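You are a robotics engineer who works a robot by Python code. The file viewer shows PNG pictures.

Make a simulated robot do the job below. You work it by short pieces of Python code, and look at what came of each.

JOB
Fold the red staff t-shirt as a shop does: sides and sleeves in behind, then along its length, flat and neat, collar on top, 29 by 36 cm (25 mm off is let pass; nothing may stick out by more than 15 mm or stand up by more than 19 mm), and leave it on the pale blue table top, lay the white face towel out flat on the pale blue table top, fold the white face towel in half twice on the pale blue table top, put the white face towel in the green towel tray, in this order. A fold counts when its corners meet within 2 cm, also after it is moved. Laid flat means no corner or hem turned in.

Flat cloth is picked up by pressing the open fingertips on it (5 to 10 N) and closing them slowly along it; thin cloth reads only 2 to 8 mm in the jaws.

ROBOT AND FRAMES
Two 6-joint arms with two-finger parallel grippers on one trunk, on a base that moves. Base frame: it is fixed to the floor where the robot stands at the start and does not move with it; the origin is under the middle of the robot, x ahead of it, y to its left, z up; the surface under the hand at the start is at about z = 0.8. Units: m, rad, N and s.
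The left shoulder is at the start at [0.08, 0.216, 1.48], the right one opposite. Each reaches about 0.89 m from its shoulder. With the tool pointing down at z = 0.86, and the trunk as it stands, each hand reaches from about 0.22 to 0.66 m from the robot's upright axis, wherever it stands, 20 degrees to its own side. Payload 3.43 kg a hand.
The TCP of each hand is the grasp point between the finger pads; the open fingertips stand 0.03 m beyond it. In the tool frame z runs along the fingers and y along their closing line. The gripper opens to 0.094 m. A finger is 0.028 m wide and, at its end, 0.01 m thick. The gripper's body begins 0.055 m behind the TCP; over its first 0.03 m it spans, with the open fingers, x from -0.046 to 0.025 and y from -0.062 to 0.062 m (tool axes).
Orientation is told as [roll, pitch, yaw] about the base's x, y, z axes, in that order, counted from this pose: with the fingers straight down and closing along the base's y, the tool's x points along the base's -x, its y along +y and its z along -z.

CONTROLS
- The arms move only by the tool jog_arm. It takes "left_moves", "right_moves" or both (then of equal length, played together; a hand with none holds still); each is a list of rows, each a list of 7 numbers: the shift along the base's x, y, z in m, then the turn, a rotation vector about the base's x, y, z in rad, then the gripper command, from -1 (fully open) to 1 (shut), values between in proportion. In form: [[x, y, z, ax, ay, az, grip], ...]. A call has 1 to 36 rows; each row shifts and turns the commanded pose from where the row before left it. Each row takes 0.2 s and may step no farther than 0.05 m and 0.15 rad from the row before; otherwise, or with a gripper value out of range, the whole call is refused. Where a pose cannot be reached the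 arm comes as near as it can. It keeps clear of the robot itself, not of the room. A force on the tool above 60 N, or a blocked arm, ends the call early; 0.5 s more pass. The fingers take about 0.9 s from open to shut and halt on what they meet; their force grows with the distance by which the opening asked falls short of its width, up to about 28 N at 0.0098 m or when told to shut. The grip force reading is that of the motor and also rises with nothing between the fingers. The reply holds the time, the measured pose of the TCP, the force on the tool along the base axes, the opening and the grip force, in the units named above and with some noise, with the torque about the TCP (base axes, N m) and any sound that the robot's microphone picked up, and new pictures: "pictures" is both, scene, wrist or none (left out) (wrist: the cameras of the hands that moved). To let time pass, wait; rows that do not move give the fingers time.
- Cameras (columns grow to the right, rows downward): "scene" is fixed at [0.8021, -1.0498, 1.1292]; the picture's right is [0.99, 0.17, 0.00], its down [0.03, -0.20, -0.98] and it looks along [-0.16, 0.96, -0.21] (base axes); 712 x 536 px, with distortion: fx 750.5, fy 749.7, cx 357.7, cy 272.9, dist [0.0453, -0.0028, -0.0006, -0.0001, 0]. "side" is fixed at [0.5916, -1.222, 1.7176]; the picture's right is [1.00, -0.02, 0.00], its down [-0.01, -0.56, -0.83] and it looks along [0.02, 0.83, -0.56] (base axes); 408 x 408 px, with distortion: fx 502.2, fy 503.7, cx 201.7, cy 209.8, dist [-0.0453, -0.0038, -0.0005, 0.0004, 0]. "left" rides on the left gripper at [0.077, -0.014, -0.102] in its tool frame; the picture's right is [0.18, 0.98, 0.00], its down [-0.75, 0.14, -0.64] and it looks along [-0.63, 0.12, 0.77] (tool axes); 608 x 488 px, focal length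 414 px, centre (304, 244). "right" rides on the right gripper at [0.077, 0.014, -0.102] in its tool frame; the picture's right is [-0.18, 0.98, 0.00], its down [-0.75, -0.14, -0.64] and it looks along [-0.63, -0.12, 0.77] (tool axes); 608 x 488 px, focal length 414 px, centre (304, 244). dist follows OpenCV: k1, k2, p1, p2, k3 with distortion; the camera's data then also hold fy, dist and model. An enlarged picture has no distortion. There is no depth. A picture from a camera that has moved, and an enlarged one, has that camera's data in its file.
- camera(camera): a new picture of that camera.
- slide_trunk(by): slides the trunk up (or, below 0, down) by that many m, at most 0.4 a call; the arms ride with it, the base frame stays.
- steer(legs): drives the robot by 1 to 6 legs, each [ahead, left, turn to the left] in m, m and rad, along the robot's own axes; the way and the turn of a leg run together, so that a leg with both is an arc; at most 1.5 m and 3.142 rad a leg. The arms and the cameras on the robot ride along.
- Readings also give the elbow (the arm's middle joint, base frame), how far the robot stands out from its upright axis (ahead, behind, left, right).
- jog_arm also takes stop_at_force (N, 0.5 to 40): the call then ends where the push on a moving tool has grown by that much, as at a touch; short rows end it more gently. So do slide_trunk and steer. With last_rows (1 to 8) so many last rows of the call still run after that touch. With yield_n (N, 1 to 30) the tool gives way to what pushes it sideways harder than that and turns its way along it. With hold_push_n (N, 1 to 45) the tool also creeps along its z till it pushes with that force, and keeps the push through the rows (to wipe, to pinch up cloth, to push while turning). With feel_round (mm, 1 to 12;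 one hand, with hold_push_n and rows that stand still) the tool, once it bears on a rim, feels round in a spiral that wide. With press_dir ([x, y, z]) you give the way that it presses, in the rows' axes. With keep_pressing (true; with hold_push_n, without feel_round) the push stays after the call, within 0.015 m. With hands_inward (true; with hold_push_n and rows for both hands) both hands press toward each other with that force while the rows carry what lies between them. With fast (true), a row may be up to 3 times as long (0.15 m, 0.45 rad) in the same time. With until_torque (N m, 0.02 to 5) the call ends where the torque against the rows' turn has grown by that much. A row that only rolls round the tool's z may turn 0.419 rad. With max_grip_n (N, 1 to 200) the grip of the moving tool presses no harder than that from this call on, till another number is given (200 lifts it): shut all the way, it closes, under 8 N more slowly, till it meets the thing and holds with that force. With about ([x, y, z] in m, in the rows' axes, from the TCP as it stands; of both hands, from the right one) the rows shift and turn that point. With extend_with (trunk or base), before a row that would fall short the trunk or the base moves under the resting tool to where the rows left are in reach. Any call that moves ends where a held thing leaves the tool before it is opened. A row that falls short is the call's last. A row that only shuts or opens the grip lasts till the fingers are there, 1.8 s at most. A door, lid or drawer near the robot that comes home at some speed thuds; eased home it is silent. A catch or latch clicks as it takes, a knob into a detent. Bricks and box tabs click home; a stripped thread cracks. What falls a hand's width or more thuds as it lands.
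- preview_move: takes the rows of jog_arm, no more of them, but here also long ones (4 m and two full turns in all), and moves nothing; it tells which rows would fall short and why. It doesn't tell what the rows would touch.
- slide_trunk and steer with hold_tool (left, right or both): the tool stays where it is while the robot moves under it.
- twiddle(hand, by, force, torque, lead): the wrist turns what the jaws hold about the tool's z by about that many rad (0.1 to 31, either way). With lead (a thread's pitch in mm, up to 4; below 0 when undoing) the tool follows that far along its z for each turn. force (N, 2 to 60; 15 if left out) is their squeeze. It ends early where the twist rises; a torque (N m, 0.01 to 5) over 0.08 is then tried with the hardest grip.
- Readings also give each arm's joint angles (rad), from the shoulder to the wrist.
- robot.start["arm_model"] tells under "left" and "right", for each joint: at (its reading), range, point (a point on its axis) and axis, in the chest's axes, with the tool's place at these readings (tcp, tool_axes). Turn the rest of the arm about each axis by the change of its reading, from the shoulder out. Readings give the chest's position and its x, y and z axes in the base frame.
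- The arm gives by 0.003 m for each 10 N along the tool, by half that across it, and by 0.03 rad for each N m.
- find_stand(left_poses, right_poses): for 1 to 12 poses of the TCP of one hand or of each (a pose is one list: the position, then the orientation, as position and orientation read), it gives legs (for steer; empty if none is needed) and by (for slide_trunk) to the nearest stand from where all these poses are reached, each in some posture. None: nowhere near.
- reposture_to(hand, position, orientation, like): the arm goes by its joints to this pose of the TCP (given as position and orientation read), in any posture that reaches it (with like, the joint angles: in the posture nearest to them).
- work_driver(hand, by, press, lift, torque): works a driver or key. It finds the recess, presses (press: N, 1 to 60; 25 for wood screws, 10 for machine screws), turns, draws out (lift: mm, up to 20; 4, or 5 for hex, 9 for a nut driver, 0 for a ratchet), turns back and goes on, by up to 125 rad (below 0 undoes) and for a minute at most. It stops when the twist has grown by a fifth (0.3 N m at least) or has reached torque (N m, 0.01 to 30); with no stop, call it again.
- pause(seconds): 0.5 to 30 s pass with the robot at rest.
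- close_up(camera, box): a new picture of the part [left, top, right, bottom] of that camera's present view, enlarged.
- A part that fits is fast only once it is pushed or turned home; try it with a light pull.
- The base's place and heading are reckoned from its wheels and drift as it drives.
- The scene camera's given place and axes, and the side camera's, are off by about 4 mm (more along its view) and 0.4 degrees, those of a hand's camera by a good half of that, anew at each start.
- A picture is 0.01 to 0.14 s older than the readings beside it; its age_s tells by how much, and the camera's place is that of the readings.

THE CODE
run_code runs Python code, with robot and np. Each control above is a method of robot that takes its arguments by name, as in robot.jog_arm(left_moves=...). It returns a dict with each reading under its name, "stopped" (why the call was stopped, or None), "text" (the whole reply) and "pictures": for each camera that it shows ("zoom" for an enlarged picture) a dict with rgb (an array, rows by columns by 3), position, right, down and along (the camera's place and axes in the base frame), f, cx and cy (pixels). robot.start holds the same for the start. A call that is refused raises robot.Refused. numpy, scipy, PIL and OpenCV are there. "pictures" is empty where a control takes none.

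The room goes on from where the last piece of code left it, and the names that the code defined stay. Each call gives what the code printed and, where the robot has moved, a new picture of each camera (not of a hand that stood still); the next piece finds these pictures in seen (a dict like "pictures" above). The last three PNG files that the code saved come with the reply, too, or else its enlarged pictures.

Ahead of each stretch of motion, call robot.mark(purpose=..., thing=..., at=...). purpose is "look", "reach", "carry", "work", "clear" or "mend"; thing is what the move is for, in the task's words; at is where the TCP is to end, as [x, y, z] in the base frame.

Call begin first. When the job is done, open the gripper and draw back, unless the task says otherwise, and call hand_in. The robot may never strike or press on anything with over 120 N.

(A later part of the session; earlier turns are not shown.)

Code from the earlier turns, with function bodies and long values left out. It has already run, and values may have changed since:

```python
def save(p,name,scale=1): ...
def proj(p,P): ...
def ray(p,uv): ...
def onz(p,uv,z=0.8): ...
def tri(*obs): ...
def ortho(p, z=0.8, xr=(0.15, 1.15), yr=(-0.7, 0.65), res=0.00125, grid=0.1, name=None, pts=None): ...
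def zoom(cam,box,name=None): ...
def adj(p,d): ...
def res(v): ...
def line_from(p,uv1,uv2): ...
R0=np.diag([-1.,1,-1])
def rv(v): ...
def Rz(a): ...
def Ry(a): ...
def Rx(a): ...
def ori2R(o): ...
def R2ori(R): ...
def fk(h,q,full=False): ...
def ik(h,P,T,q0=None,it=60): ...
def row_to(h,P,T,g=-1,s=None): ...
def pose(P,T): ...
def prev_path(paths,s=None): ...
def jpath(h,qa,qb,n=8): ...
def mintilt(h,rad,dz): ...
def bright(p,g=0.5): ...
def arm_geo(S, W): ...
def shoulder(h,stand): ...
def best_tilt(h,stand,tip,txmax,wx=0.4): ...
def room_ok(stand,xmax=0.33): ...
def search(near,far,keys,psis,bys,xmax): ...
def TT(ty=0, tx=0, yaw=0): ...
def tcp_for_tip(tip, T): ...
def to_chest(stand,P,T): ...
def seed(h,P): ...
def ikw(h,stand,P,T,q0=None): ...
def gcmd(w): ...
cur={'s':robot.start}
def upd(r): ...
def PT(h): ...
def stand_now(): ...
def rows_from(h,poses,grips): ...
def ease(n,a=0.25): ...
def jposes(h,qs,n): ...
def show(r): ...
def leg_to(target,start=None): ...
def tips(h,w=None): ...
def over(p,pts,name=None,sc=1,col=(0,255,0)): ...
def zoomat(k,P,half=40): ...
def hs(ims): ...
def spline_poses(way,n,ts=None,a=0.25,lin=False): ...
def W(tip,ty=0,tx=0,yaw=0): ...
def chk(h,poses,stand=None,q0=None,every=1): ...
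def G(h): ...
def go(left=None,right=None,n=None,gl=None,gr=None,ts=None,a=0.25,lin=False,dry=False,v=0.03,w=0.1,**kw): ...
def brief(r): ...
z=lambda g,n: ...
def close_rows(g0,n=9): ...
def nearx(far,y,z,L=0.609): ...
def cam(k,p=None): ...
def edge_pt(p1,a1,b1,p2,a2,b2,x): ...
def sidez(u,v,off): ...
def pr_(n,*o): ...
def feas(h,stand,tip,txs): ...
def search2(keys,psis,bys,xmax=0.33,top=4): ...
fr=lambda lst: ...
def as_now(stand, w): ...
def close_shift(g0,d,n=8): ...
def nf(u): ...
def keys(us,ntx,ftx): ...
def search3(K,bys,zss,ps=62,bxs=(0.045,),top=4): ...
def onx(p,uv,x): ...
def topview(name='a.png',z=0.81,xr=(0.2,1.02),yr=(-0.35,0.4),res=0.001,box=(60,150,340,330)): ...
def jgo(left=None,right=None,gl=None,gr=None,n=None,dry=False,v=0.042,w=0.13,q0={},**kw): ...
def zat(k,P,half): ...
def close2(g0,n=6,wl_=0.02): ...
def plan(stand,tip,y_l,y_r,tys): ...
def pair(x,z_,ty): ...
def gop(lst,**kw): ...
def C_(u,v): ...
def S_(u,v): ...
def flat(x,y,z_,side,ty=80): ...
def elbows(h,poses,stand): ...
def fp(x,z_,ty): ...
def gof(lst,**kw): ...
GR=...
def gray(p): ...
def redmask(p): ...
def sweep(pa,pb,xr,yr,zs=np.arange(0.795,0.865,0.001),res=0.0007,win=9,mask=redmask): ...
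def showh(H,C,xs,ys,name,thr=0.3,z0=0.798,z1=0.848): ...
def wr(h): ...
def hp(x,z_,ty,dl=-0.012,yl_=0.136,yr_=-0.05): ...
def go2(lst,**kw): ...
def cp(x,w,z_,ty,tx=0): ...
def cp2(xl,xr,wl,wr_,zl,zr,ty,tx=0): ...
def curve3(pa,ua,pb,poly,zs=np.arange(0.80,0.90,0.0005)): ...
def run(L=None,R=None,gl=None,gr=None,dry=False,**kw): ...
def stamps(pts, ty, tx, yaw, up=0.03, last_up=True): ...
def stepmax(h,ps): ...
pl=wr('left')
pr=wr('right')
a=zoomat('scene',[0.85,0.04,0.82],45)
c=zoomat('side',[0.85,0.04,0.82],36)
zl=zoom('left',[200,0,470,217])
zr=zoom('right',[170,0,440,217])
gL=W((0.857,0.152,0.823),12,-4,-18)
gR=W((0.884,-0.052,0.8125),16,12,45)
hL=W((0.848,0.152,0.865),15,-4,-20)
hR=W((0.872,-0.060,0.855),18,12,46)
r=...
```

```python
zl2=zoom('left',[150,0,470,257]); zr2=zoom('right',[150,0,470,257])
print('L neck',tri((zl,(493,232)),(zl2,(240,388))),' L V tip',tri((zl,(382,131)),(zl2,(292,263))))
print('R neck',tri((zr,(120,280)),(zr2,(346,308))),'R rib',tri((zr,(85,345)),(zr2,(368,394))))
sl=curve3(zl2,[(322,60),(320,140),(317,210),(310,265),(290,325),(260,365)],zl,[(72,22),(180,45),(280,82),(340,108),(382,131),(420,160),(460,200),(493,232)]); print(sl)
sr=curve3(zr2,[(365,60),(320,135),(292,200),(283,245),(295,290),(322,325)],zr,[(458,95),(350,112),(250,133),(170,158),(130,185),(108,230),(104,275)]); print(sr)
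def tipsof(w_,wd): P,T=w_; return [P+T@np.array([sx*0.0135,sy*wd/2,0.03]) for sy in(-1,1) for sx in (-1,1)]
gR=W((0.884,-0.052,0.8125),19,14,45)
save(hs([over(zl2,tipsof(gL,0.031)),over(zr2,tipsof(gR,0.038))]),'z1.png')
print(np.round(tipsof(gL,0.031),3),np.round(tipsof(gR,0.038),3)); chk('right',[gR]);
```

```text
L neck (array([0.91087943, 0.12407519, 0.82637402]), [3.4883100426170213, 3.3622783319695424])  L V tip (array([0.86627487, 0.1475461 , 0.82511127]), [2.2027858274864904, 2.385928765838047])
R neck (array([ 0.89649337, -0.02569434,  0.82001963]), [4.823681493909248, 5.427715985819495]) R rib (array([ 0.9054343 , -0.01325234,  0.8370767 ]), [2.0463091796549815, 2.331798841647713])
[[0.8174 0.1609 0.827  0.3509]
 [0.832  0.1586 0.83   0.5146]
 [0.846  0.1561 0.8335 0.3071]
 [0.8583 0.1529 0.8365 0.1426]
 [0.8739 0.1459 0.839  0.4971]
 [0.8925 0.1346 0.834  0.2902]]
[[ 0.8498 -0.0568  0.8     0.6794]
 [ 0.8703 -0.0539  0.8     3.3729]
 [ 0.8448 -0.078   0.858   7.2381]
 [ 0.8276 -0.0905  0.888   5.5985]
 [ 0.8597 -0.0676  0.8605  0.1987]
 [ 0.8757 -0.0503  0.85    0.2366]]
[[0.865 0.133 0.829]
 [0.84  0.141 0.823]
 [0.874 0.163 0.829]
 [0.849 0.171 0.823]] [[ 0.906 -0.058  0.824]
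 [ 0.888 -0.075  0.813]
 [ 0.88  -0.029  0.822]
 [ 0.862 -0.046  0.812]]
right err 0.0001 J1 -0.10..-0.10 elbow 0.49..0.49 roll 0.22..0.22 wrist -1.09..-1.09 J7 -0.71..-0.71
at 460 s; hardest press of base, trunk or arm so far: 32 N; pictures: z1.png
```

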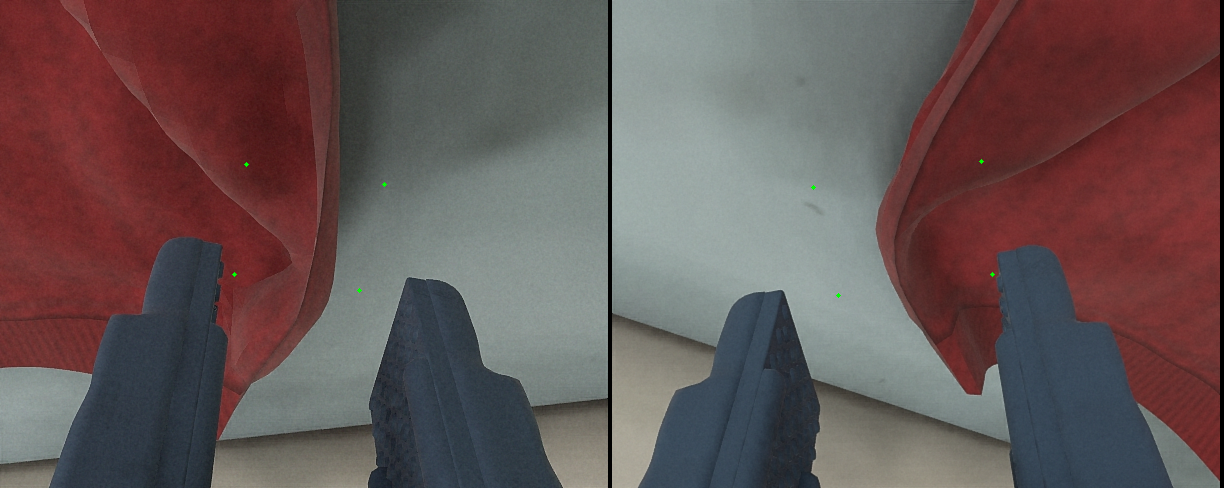

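```python
gL=W((0.858,0.152,0.821),12,-4,-18); gR=W((0.885,-0.050,0.8115),19,14,45)
r=go(left=[gL],right=[gR],n=5); brief(r)
k1=hs([bright(zoom('left',[190,50,440,250]),0.7),bright(zoom('right',[170,50,420,250]),0.7)])
rows=[[0,0,0,0,0,0,gcmd(0.02)],[0,0,0,0,0,0,gcmd(0.0125)],[0,0,0,0,0,0,1.0],[0,0,0,0,0,0,1.0]]
save(k1,'z1.png')
```

```text
t 462.2 stopped None chest [0.1027, 0.0464, 1.2899]
  left tip [0.8578 0.1521 0.8208] ori [-0.004, -0.225, -0.309] F [0.8, 0.3, 1.8] w 0.0313 gf 0.0
  right tip [ 0.8865 -0.0496  0.8124] ori [-0.061, -0.403, 0.756] F [-1.7, 0.8, -1.9] w 0.0381 gf 0.0
at 463 s; hardest press of base, trunk or arm so far: 32 N; pictures: scene, right, left, side, z1.png
```

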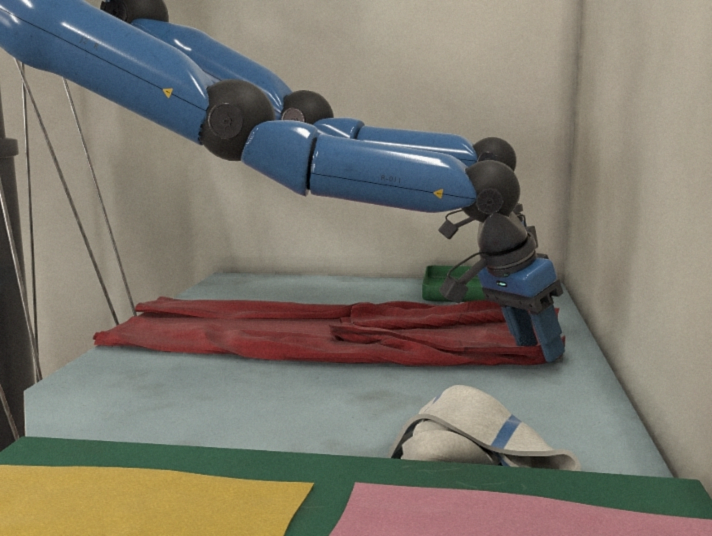

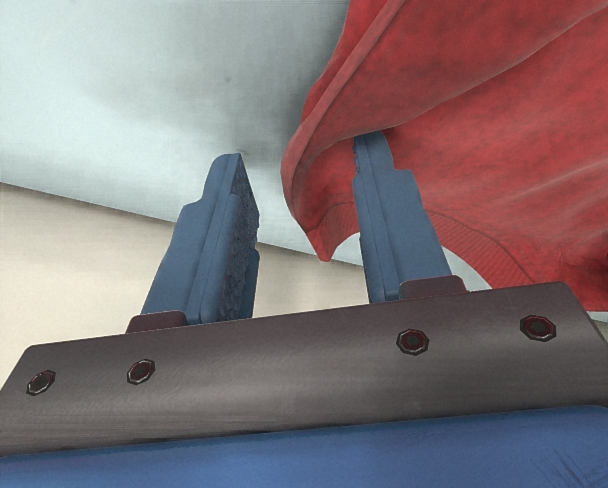

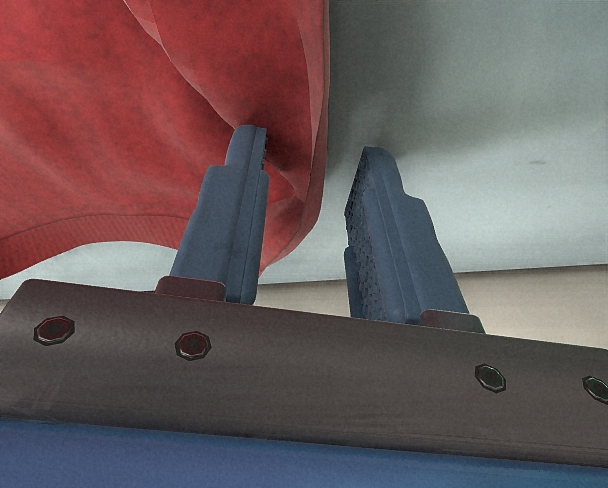

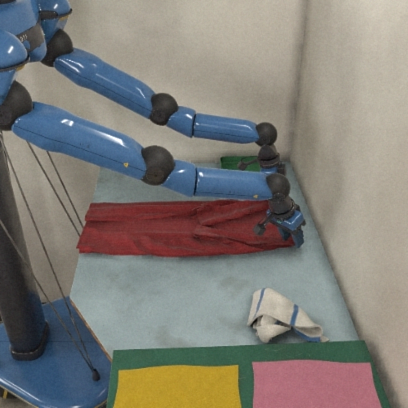

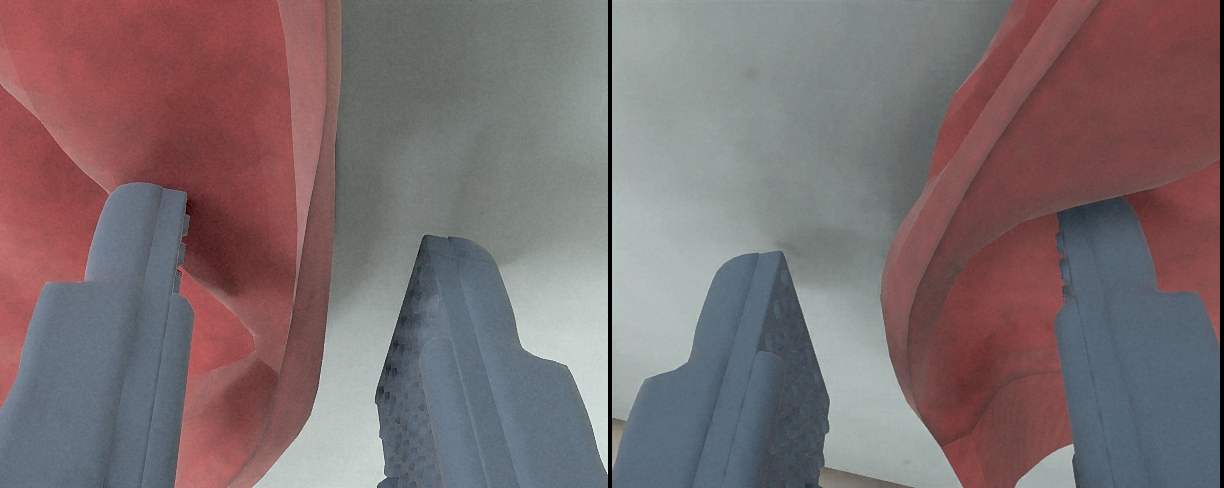

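```python
r=upd(robot.jog_arm(left_moves=rows,right_moves=rows)); GR['left']=GR['right']=1.0; brief(r)
def T2(ty,tx,yaw): return Ry(-np.radians(ty))@Rx(np.radians(tx))@Rz(np.radians(yaw))@R0
def W2(tip,ty,tx,yaw): T=T2(ty,tx,yaw); return (np.array(tip,float)-0.03*T[:,2],T)
robot.mark(purpose='work',thing='fold the red staff t-shirt along its length',at=[0.36,0.17,0.86])
if min(r['left_gripper_width'],r['right_gripper_width'])>0.0012:
    r=go(left=[W2((0.856,0.160,0.85),18,-10,-45),W2((0.845,0.165,0.90),26,-18,-85)],right=[W2((0.872,-0.056,0.845),22,18,62),W2((0.855,-0.062,0.90),28,24,85)],w=0.14); brief(r)
a=zoomat('scene',[0.80,0.04,0.87],90); c=zoomat('side',[0.80,0.04,0.87],60)
save(hs([bright(a,0.7),bright(c,0.7)]),'z2.png')
```

```text
t 464.7 stopped None chest [0.1026, 0.0464, 1.2899]
  left tip [0.858  0.152  0.8211] ori [-0.004, -0.223, -0.307] F [-0.3, -0.3, 3.3] w 0.0024 gf 27.6
  right tip [ 0.8859 -0.0499  0.8121] ori [-0.059, -0.401, 0.756] F [1.6, 1.6, -1.4] w 0.0024 gf 27.7
t 467.9 stopped None chest [0.1026, 0.0461, 1.2899]
  left tip [0.8452 0.1649 0.8958] ori [0.447, -0.319, -1.632] F [1.0, 0.7, -0.1] w 0.0024 gf 27.9
  right tip [ 0.8542 -0.0613  0.8942] ori [-0.494, -0.417, 1.696] F [2.2, 0.8, -2.5] w 0.0024 gf 28.3
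at 468 s; hardest press of base, trunk or arm so far: 32 N; pictures: scene, right, left, side, z2.png
```

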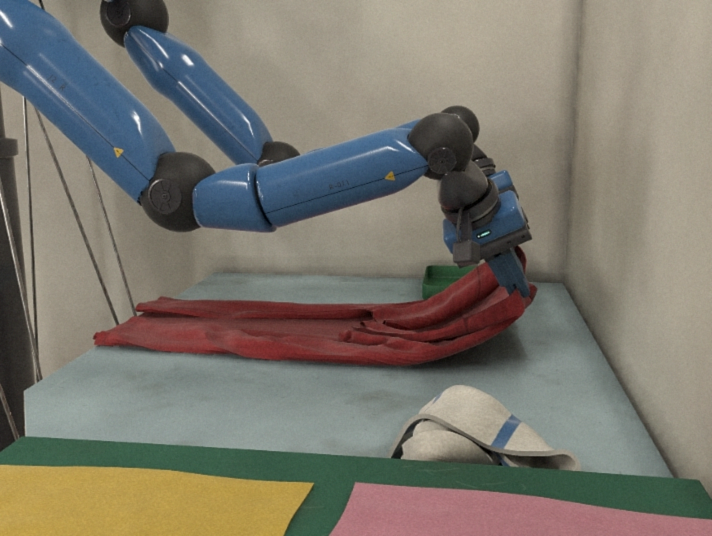

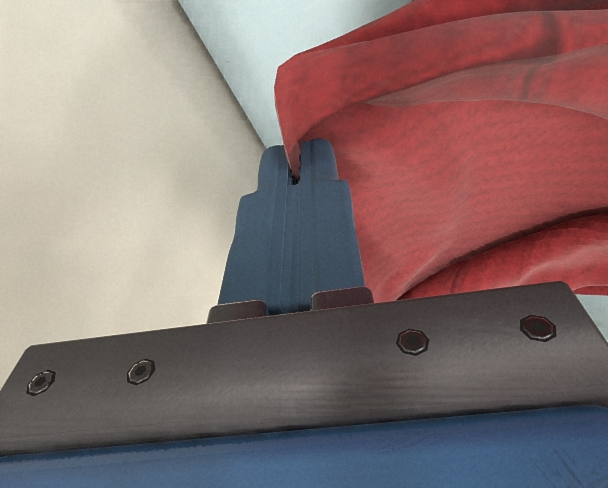

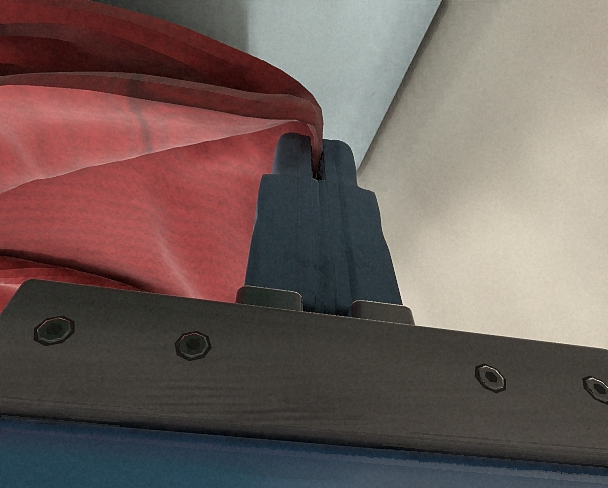

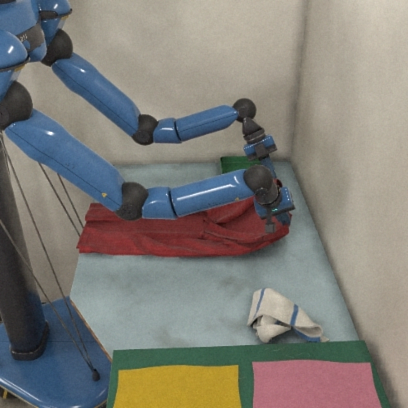

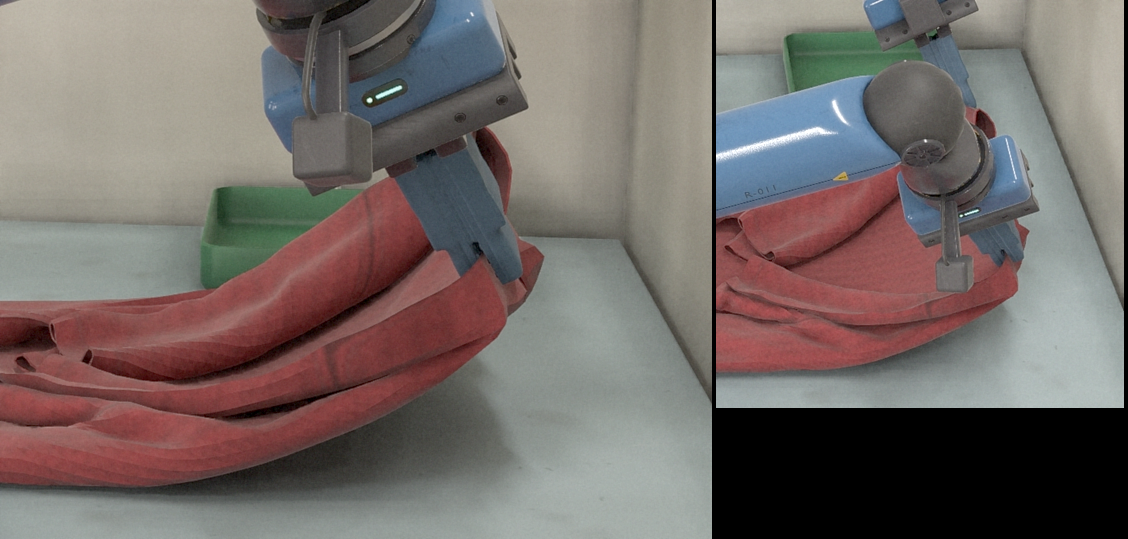

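```python
def sp(x,z_,ty,yc=0.046,hw=0.118,dx=0.0,txl=18,txr=24): return W2((x-dx,yc+hw,z_),ty,-txl,-88),W2((x+dx,yc-hw,z_),ty,txr,88)
r=go2([sp(0.842,1.0,32,0.049,0.117,0.003),sp(0.828,1.11,40,0.046,0.119)],v=0.03); brief(r)
a=zoomat('scene',[0.68,0.04,0.95],160); c=zoomat('side',[0.68,0.04,0.95],100)
save(hs([bright(a,0.7),bright(c,0.7)]),'z2.png'); topview('a.png');
```

```text
t 470.5 stopped None chest [0.1027, 0.0464, 1.2899]
  left tip [0.8279 0.165  1.1065] ori [0.717, -0.267, -1.749] F [0.3, -2.0, -2.6] w 0.0024 gf 28.1
  right tip [ 0.8289 -0.0727  1.1058] ori [-0.738, -0.335, 1.82] F [-0.8, 2.7, -4.0] w 0.0024 gf 28.0
at 471 s; hardest press of base, trunk or arm so far: 32 N; pictures: scene, right, left, side, z2.png, a.png
```

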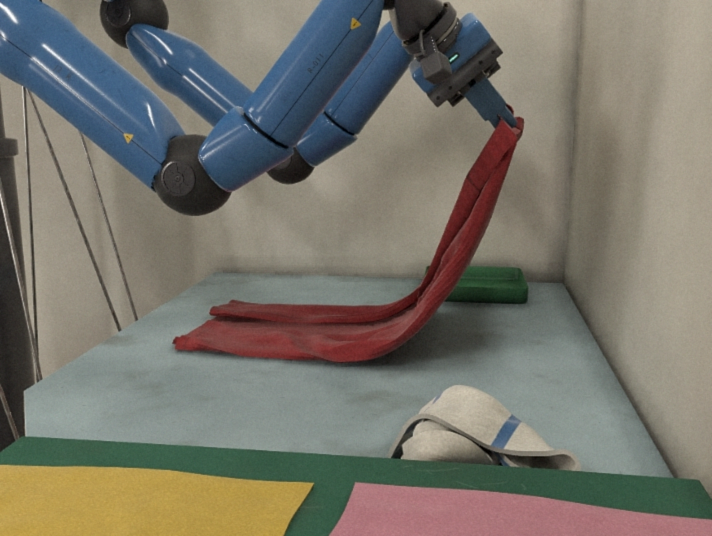

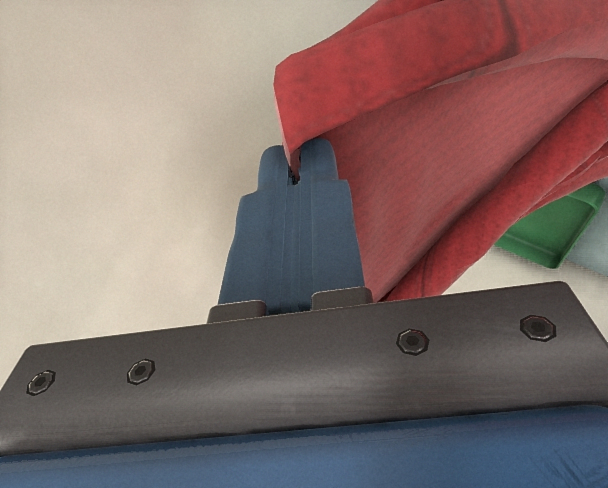

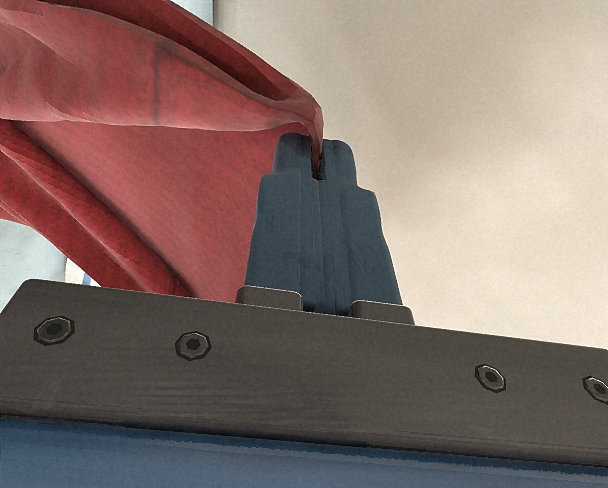

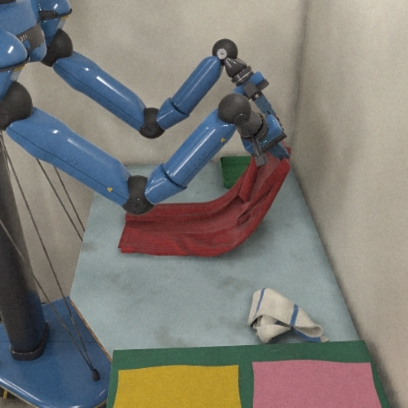

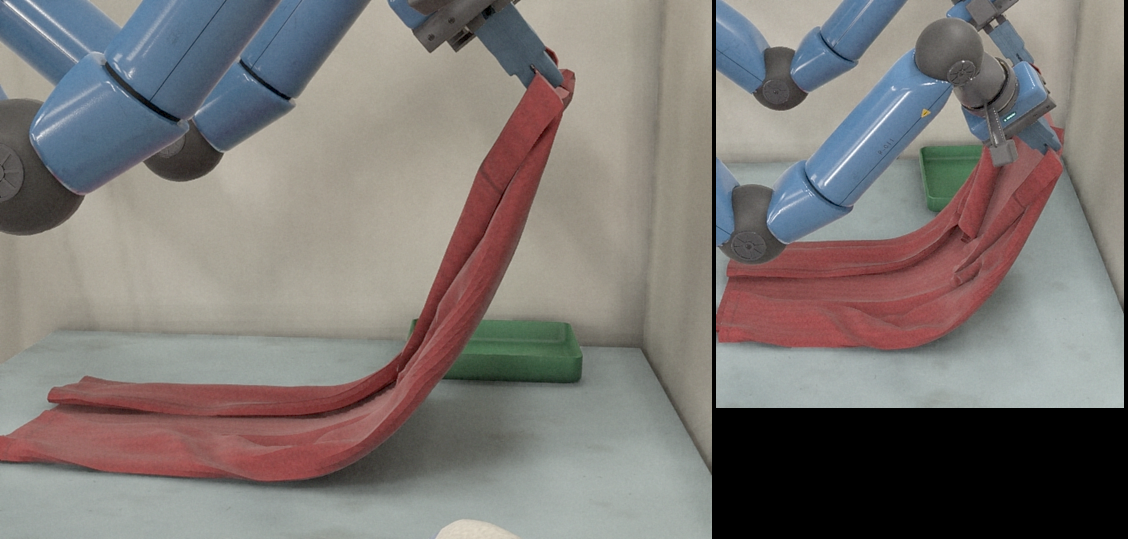

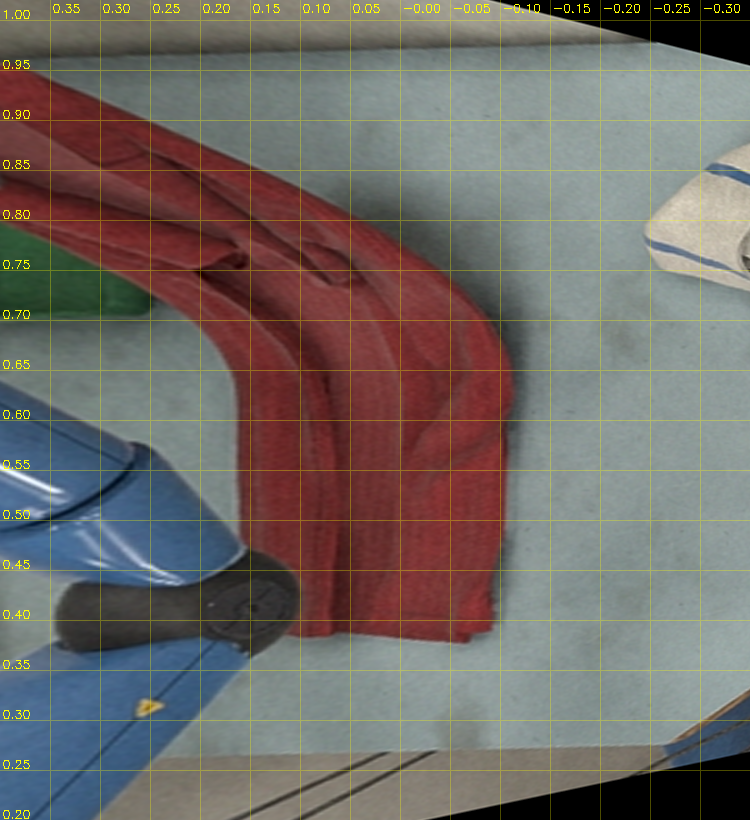

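```python
path=[(0.70,1.112,48),(0.60,1.045,52),(0.50,0.965,58),(0.43,0.90,64),(0.395,0.862,68),(0.385,0.842,70)]
for bx in (-0.025,-0.08,-0.13):
    st=(bx,0.046,0,1.29); print(bx)
    Ls=[sp(x,z_,t,0.04)[0] for x,z_,t in path]; Rs=[sp(x,z_,t,0.04)[1] for x,z_,t in path]
    chk('left',Ls,st); chk('right',Rs,st); print(elbows('left',Ls,st)[-3:])
```

```text
-0.025
left err 0.0001 J1 -0.25..-0.06 elbow 1.80..2.36 roll 0.23..0.29 wrist -1.63..-0.27 J7 -1.73..-1.47
right err 0.0000 J1 0.01..0.03 elbow 1.78..2.33 roll 0.43..1.05 wrist -1.62..-0.52 J7 -2.54..-1.52
[[-0.083  0.286  0.954  0.   ]
 [-0.122  0.303  0.975  0.   ]
 [-0.129  0.309  0.979  0.   ]]
-0.08
left err 0.0001 J1 -0.18..-0.06 elbow 1.56..2.21 roll 0.25..0.42 wrist -1.51..-0.37 J7 -1.87..-1.51
right err 0.0001 J1 0.01..0.02 elbow 1.53..2.19 roll 0.43..0.93 wrist -1.50..-0.56 J7 -2.40..-1.57
[[-0.082  0.273  0.935  0.   ]
 [-0.128  0.283  0.95   0.   ]
 [-0.138  0.286  0.954  0.   ]]
-0.13
left err 0.0001 J1 -0.14..-0.05 elbow 1.31..2.10 roll 0.26..0.45 wrist -1.40..-0.43 J7 -1.90..-1.54
right err 0.0001 J1 0.01..0.02 elbow 1.27..2.07 roll 0.43..0.87 wrist -1.40..-0.58 J7 -2.32..-1.62
[[-0.081  0.265  0.927  0.   ]
 [-0.129  0.272  0.935  0.   ]
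 [-0.141  0.274  0.938  0.   ]]
at 471 s; hardest press of base, trunk or arm so far: 32 N; pictures: none, as the robot has not moved
```

```python
r=upd(robot.steer(legs=[leg_to((-0.078,0.040,0.0))])); print(r['stopped'],r['robot x, y, heading']); brief(r)
r=go2([sp(0.585,1.04,50,0.04),sp(0.50,0.965,58,0.04),sp(0.44,0.91,64,0.04)],v=0.03); brief(r)
a=zoomat('scene',[0.55,0.04,0.87],120); c=zoomat('side',[0.55,0.04,0.85],80)
save(hs([bright(a,0.7),bright(c,0.7)]),'z2.png')
```

```text
None [-0.0789, 0.0423, 0.002]
t 473.0 stopped None chest [-0.0802, 0.0422, 1.29]
  left tip [0.6451 0.1593 1.1072] ori [0.719, -0.267, -1.751] F [0.4, -2.0, -2.1] w 0.0024 gf 27.8
  right tip [ 0.6452 -0.0785  1.1065] ori [-0.738, -0.339, 1.82] F [0.2, -0.5, -1.6] w 0.0024 gf 27.9
t 477.6 stopped None chest [-0.0792, 0.0421, 1.2899]
  left tip [0.4406 0.1583 0.907 ] ori [1.134, -0.164, -1.838] F [0.5, -1.9, -0.6] w 0.0024 gf 27.7
  right tip [ 0.4408 -0.0782  0.9073] ori [-1.15, -0.213, 1.937] F [0.7, 0.3, -3.0] w 0.0022 gf 27.7
at 479 s; hardest press of base, trunk or arm so far: 32 N; pictures: scene, right, left, side, z2.png
```

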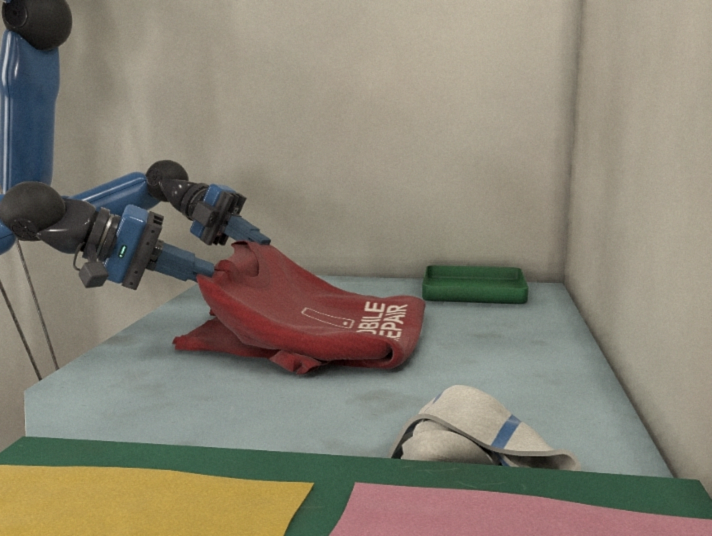

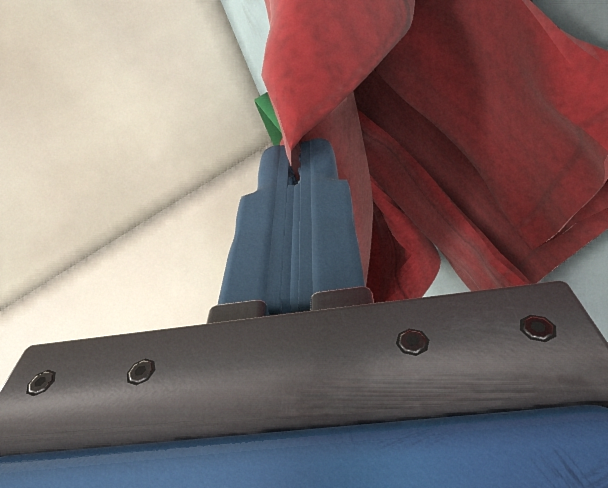

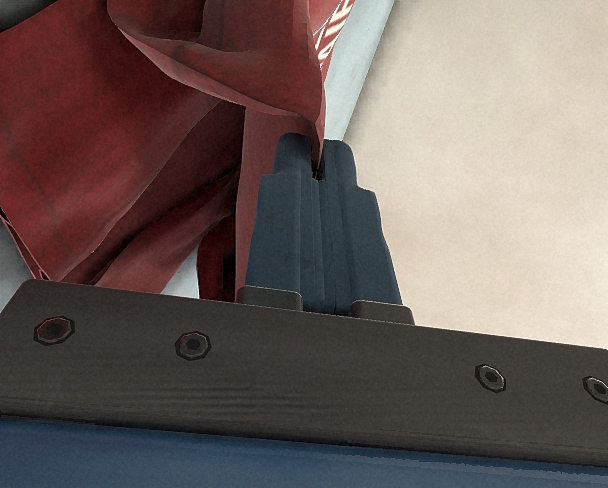

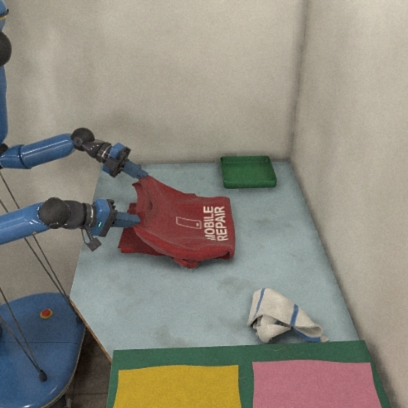

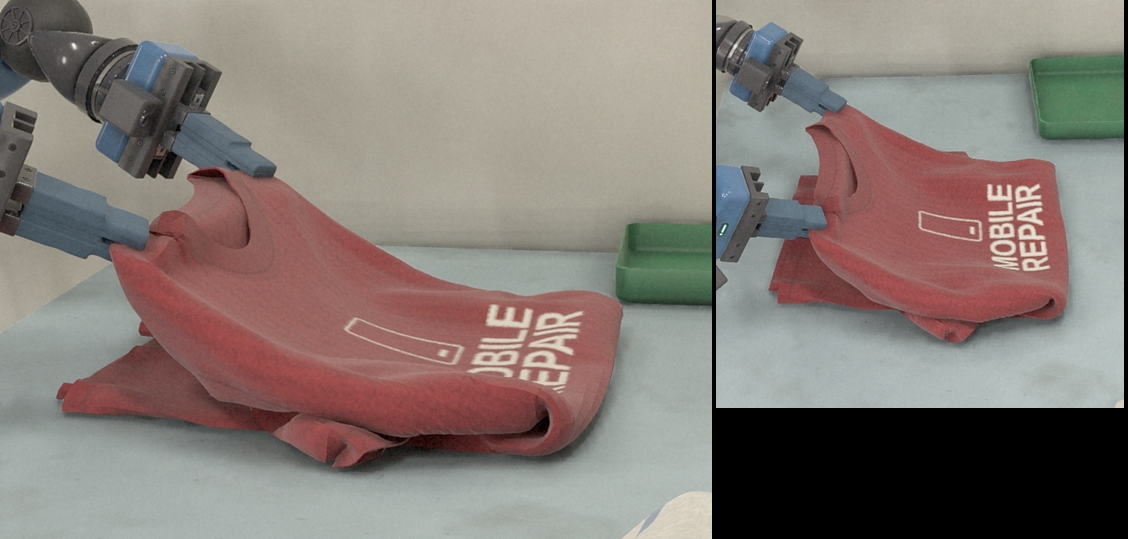

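```python
robot.mark(purpose='mend',thing='sleeves of the red staff t-shirt',at=[0.67,0.13,1.14])
def sq(x,z_,ty,hw,yl_,yr_,txl,txr,yc=0.04): return W2((x,yc+hw,z_),ty,-txl,-yl_),W2((x,yc-hw,z_),ty,txr,yr_)
r=go2([sq(0.55,1.01,54,0.116,84,84,16,20),sq(0.66,1.105,45,0.108,65,70,10,14),sq(0.70,1.135,42,0.102,45,55,5,8)],v=0.035); brief(r)
a=zoomat('scene',[0.62,0.04,0.95],160); c=zoomat('side',[0.62,0.04,0.95],95)
save(hs([bright(a,0.7),bright(c,0.7)]),'z2.png')
```

```text
t 484.8 stopped None chest [-0.0788, 0.0422, 1.2899]
  left tip [0.7007 0.1417 1.1283] ori [0.52, -0.548, -0.969] F [0.7, -0.5, -0.7] w 0.0024 gf 27.8
  right tip [ 0.6997 -0.0622  1.1287] ori [-0.586, -0.485, 1.169] F [-1.3, -0.3, -3.6] w 0.0024 gf 28.2
at 485 s; hardest press of base, trunk or arm so far: 32 N; pictures: scene, right, left, side, z2.png
```

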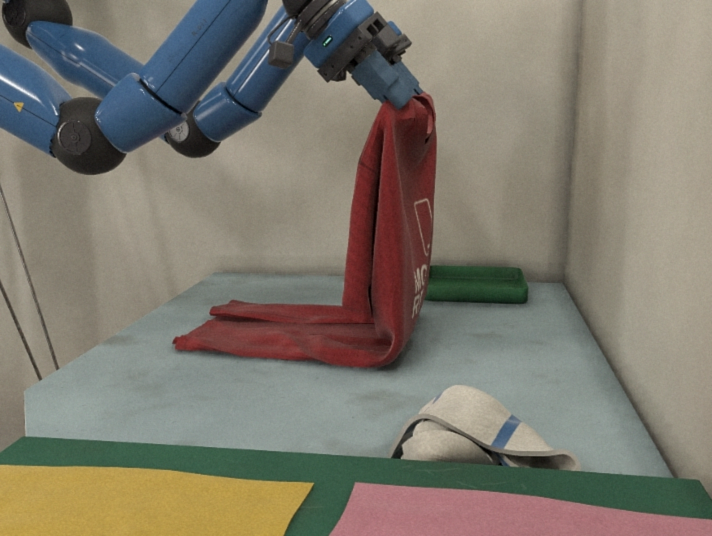

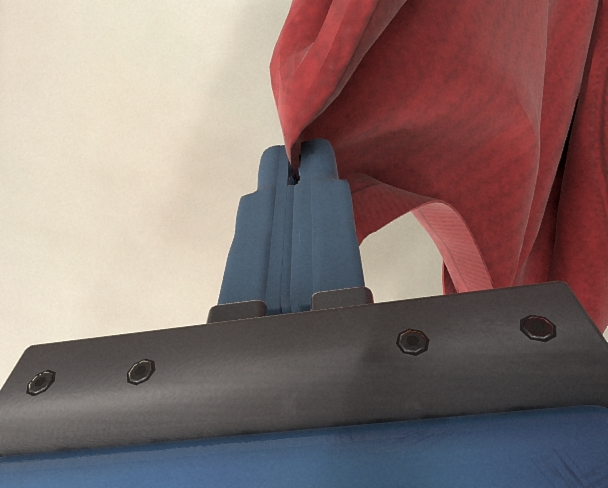

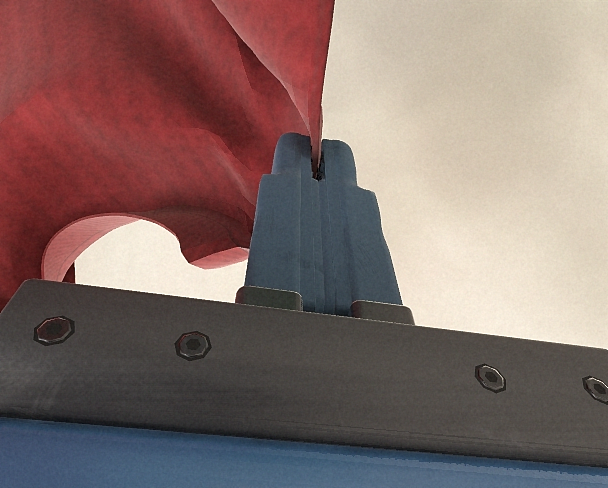

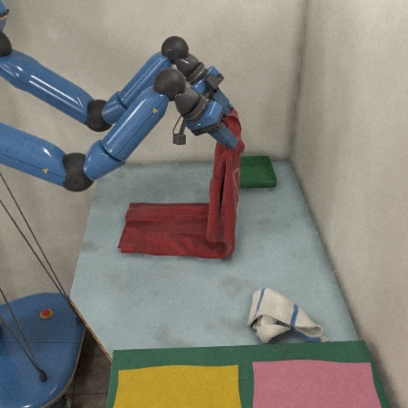

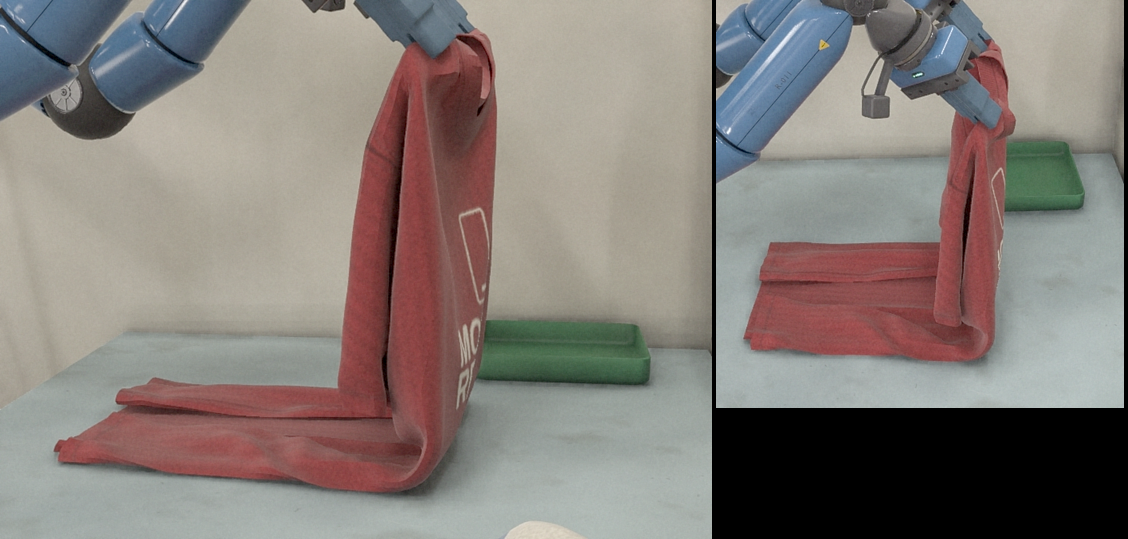

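```python
brief(cur['s'])
a=zoomat('scene',(0.58,0.04,0.96),half=150); save(a,'a.png')
c=zoomat('side',(0.58,0.04,0.93),half=85); save(c,'b.png')
l=wr('left'); r=wr('right')
save(np.hstack([l['rgb'],r['rgb']]),'c.png')
```

```text
t 484.8 stopped None chest [-0.0788, 0.0422, 1.2899]
  left tip [0.7007 0.1417 1.1283] ori [0.52, -0.548, -0.969] F [0.7, -0.5, -0.7] w 0.0024 gf 27.8
  right tip [ 0.6997 -0.0622  1.1287] ori [-0.586, -0.485, 1.169] F [-1.3, -0.3, -3.6] w 0.0024 gf 28.2
at 485 s; hardest press of base, trunk or arm so far: 32 N; pictures: a.png, b.png, c.png
```

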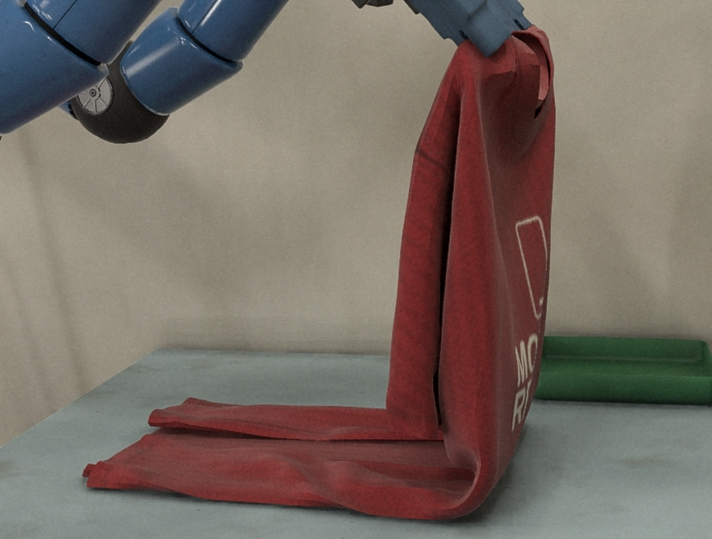

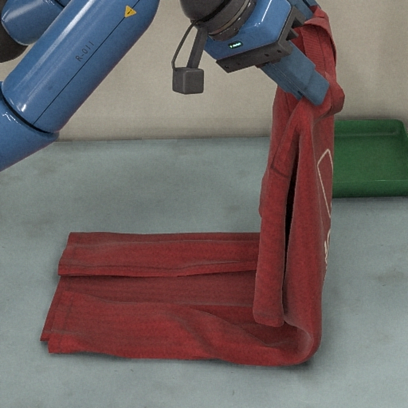

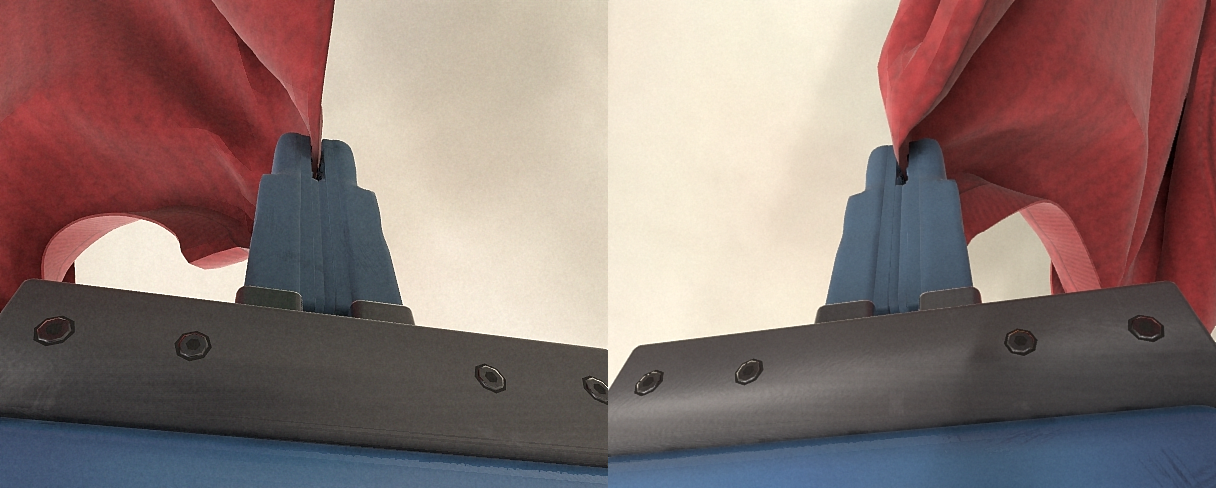

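```python
for nm,ua,uc in [('cuffL',(388,428),(254,319)),('cuffR',(438,437),(281,326)),('shoulder seam',(416,150),(270,166)),('hemR',(84,482),(41,340)),('hemLflap',(150,421),(58,274)),('fold',(470,517),(305,363))]:
    X,e=tri((a,ua),(c,uc)); print(nm,X.round(3),np.round(e,1))
over(a,tips('right')+tips('left'),'a.png',2); over(c,tips('right')+tips('left'),'b.png',3)
```

```text
cuffL [ 0.634 -0.11   0.868] [1.3 0.8]
cuffR [ 0.668 -0.114  0.863] [3.4 2.1]
shoulder seam [ 0.651 -0.098  1.066] [0.2 0.1]
hemR [ 0.375 -0.053  0.797] [1.6 1. ]
hemLflap [0.388 0.06  0.817] [1.1 0.7]
fold [ 0.694 -0.115  0.806] [1.  0.6]
at 485 s; hardest press of base, trunk or arm so far: 32 N; pictures: a.png, b.png
```

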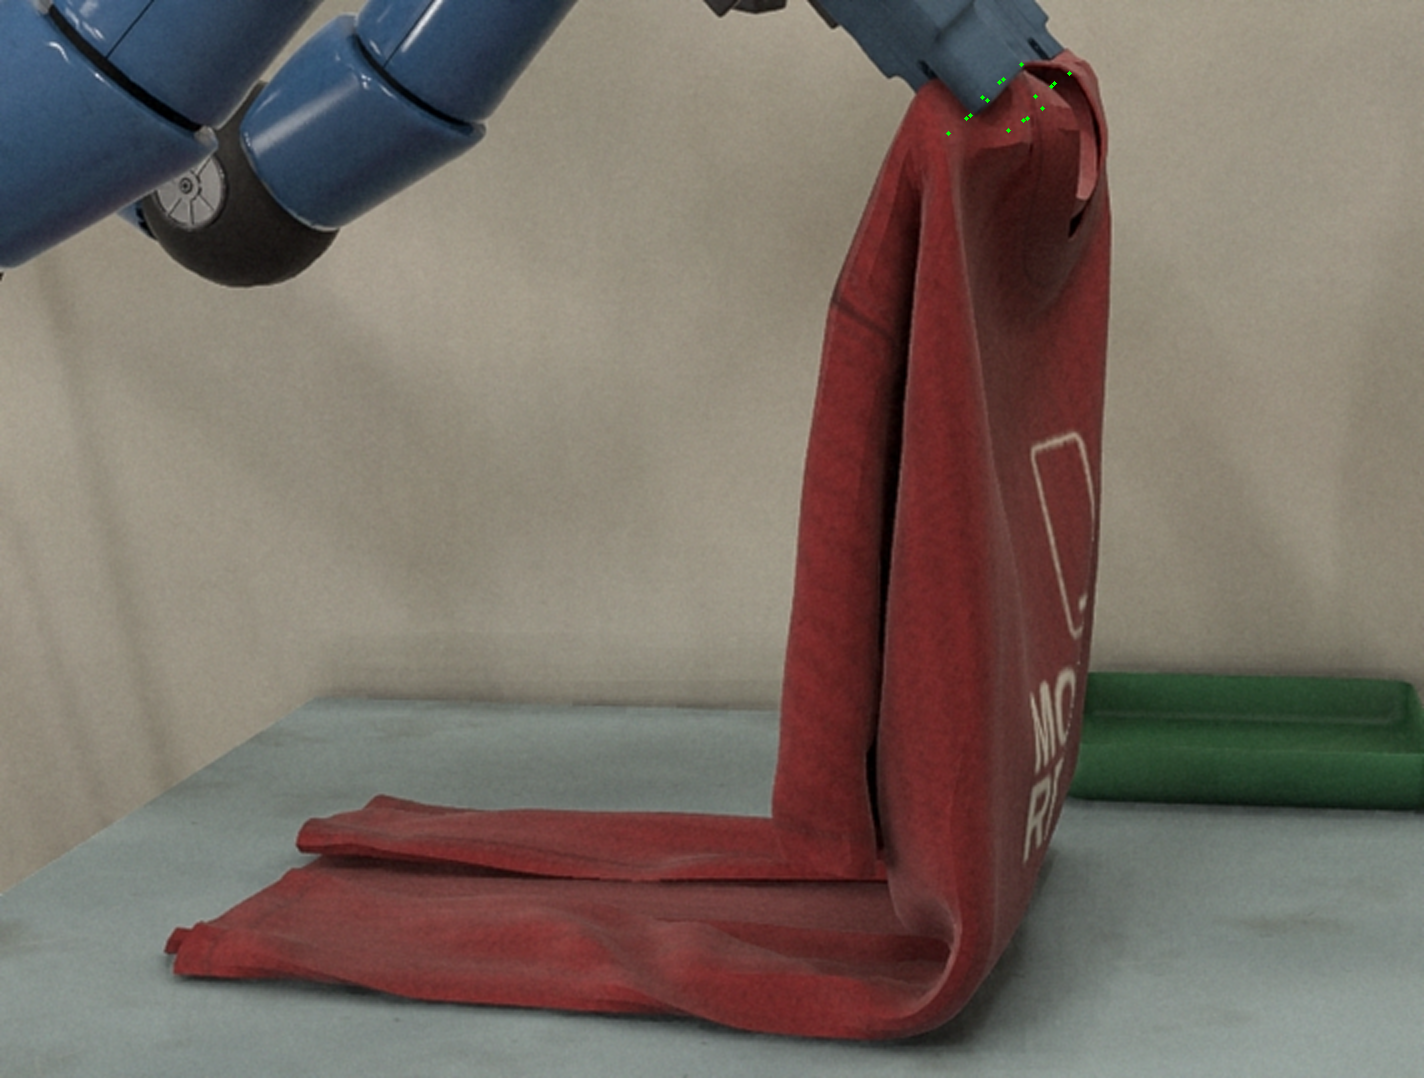

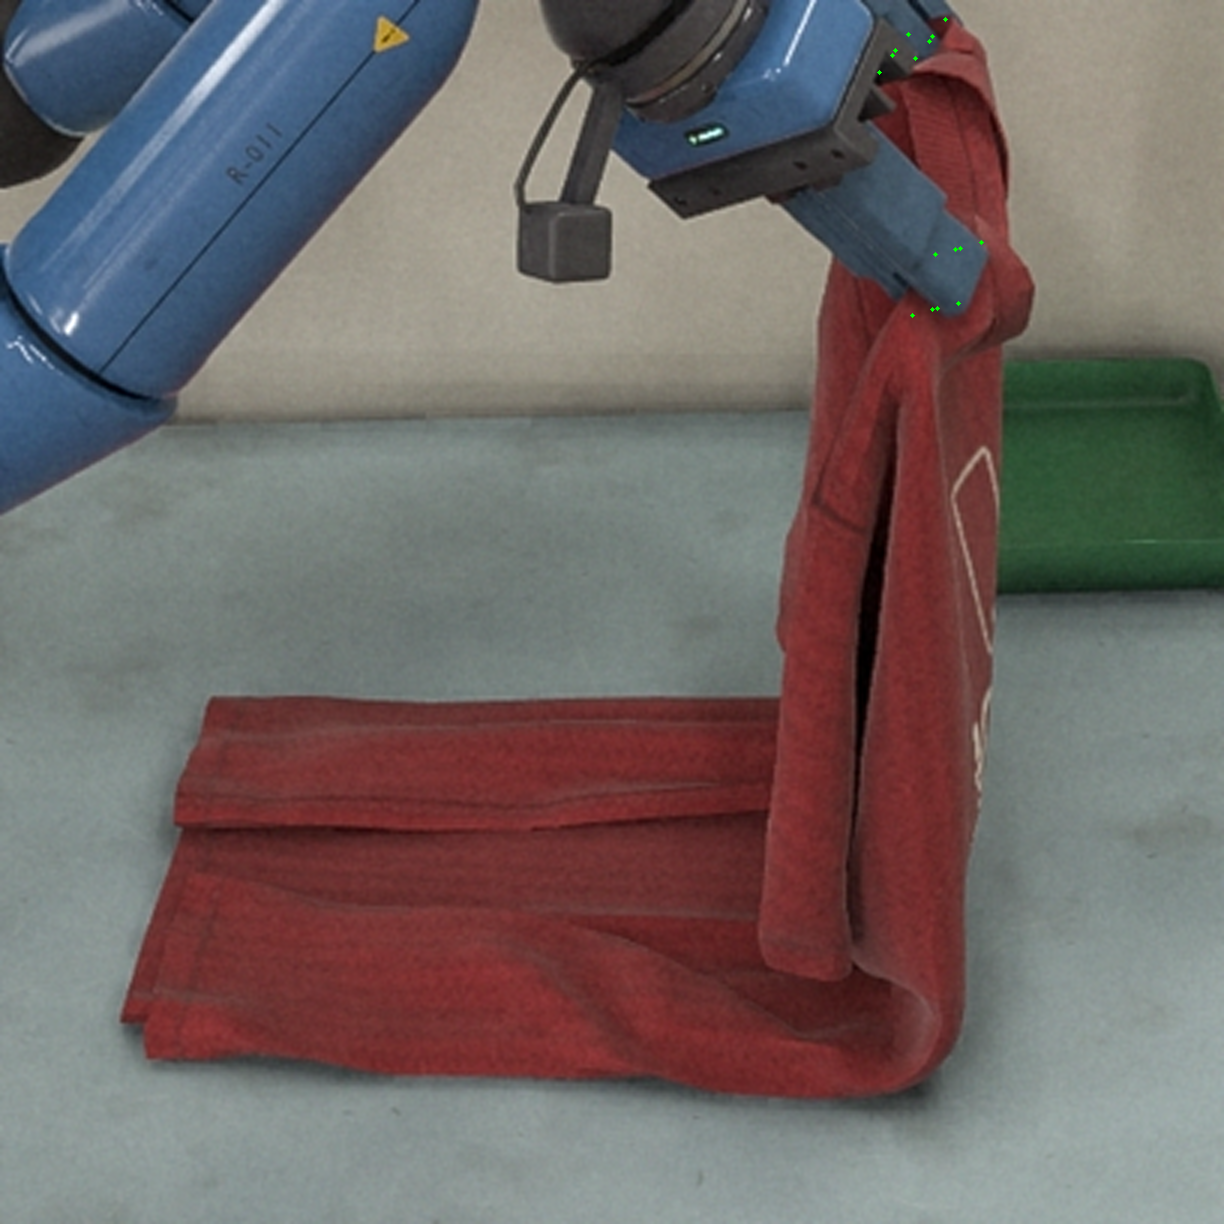

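```python
print('left cuff guess',onz(c,(260,213),0.865).round(3))
robot.mark(purpose='work',thing='red staff t-shirt',at=[0.68,0.04,1.13])
r=go2([sq(0.695,1.118,43,0.072,45,52,18,22)],v=0.015,w=0.06); brief(r)
def look3(P=(0.58,0.04,0.93),hs_=150,hc=80):
    global a,c
    a=zoomat('scene',P,half=hs_); save(a,'a.png')
    c=zoomat('side',P,half=hc); save(c,'b.png',2)
look3()
```

```text
left cuff guess [0.65  0.123 0.865]
t 487.1 stopped None chest [-0.0789, 0.0421, 1.2899]
  left tip [0.6949 0.1116 1.1094] ori [0.44, -0.698, -1.068] F [0.2, 1.0, 0.2] w 0.0024 gf 27.6
  right tip [ 0.6947 -0.0317  1.1091] ori [-0.496, -0.691, 1.237] F [1.9, 0.9, -1.8] w 0.0024 gf 28.0
at 489 s; hardest press of base, trunk or arm so far: 32 N; pictures: scene, right, left, side, a.png, b.png
```

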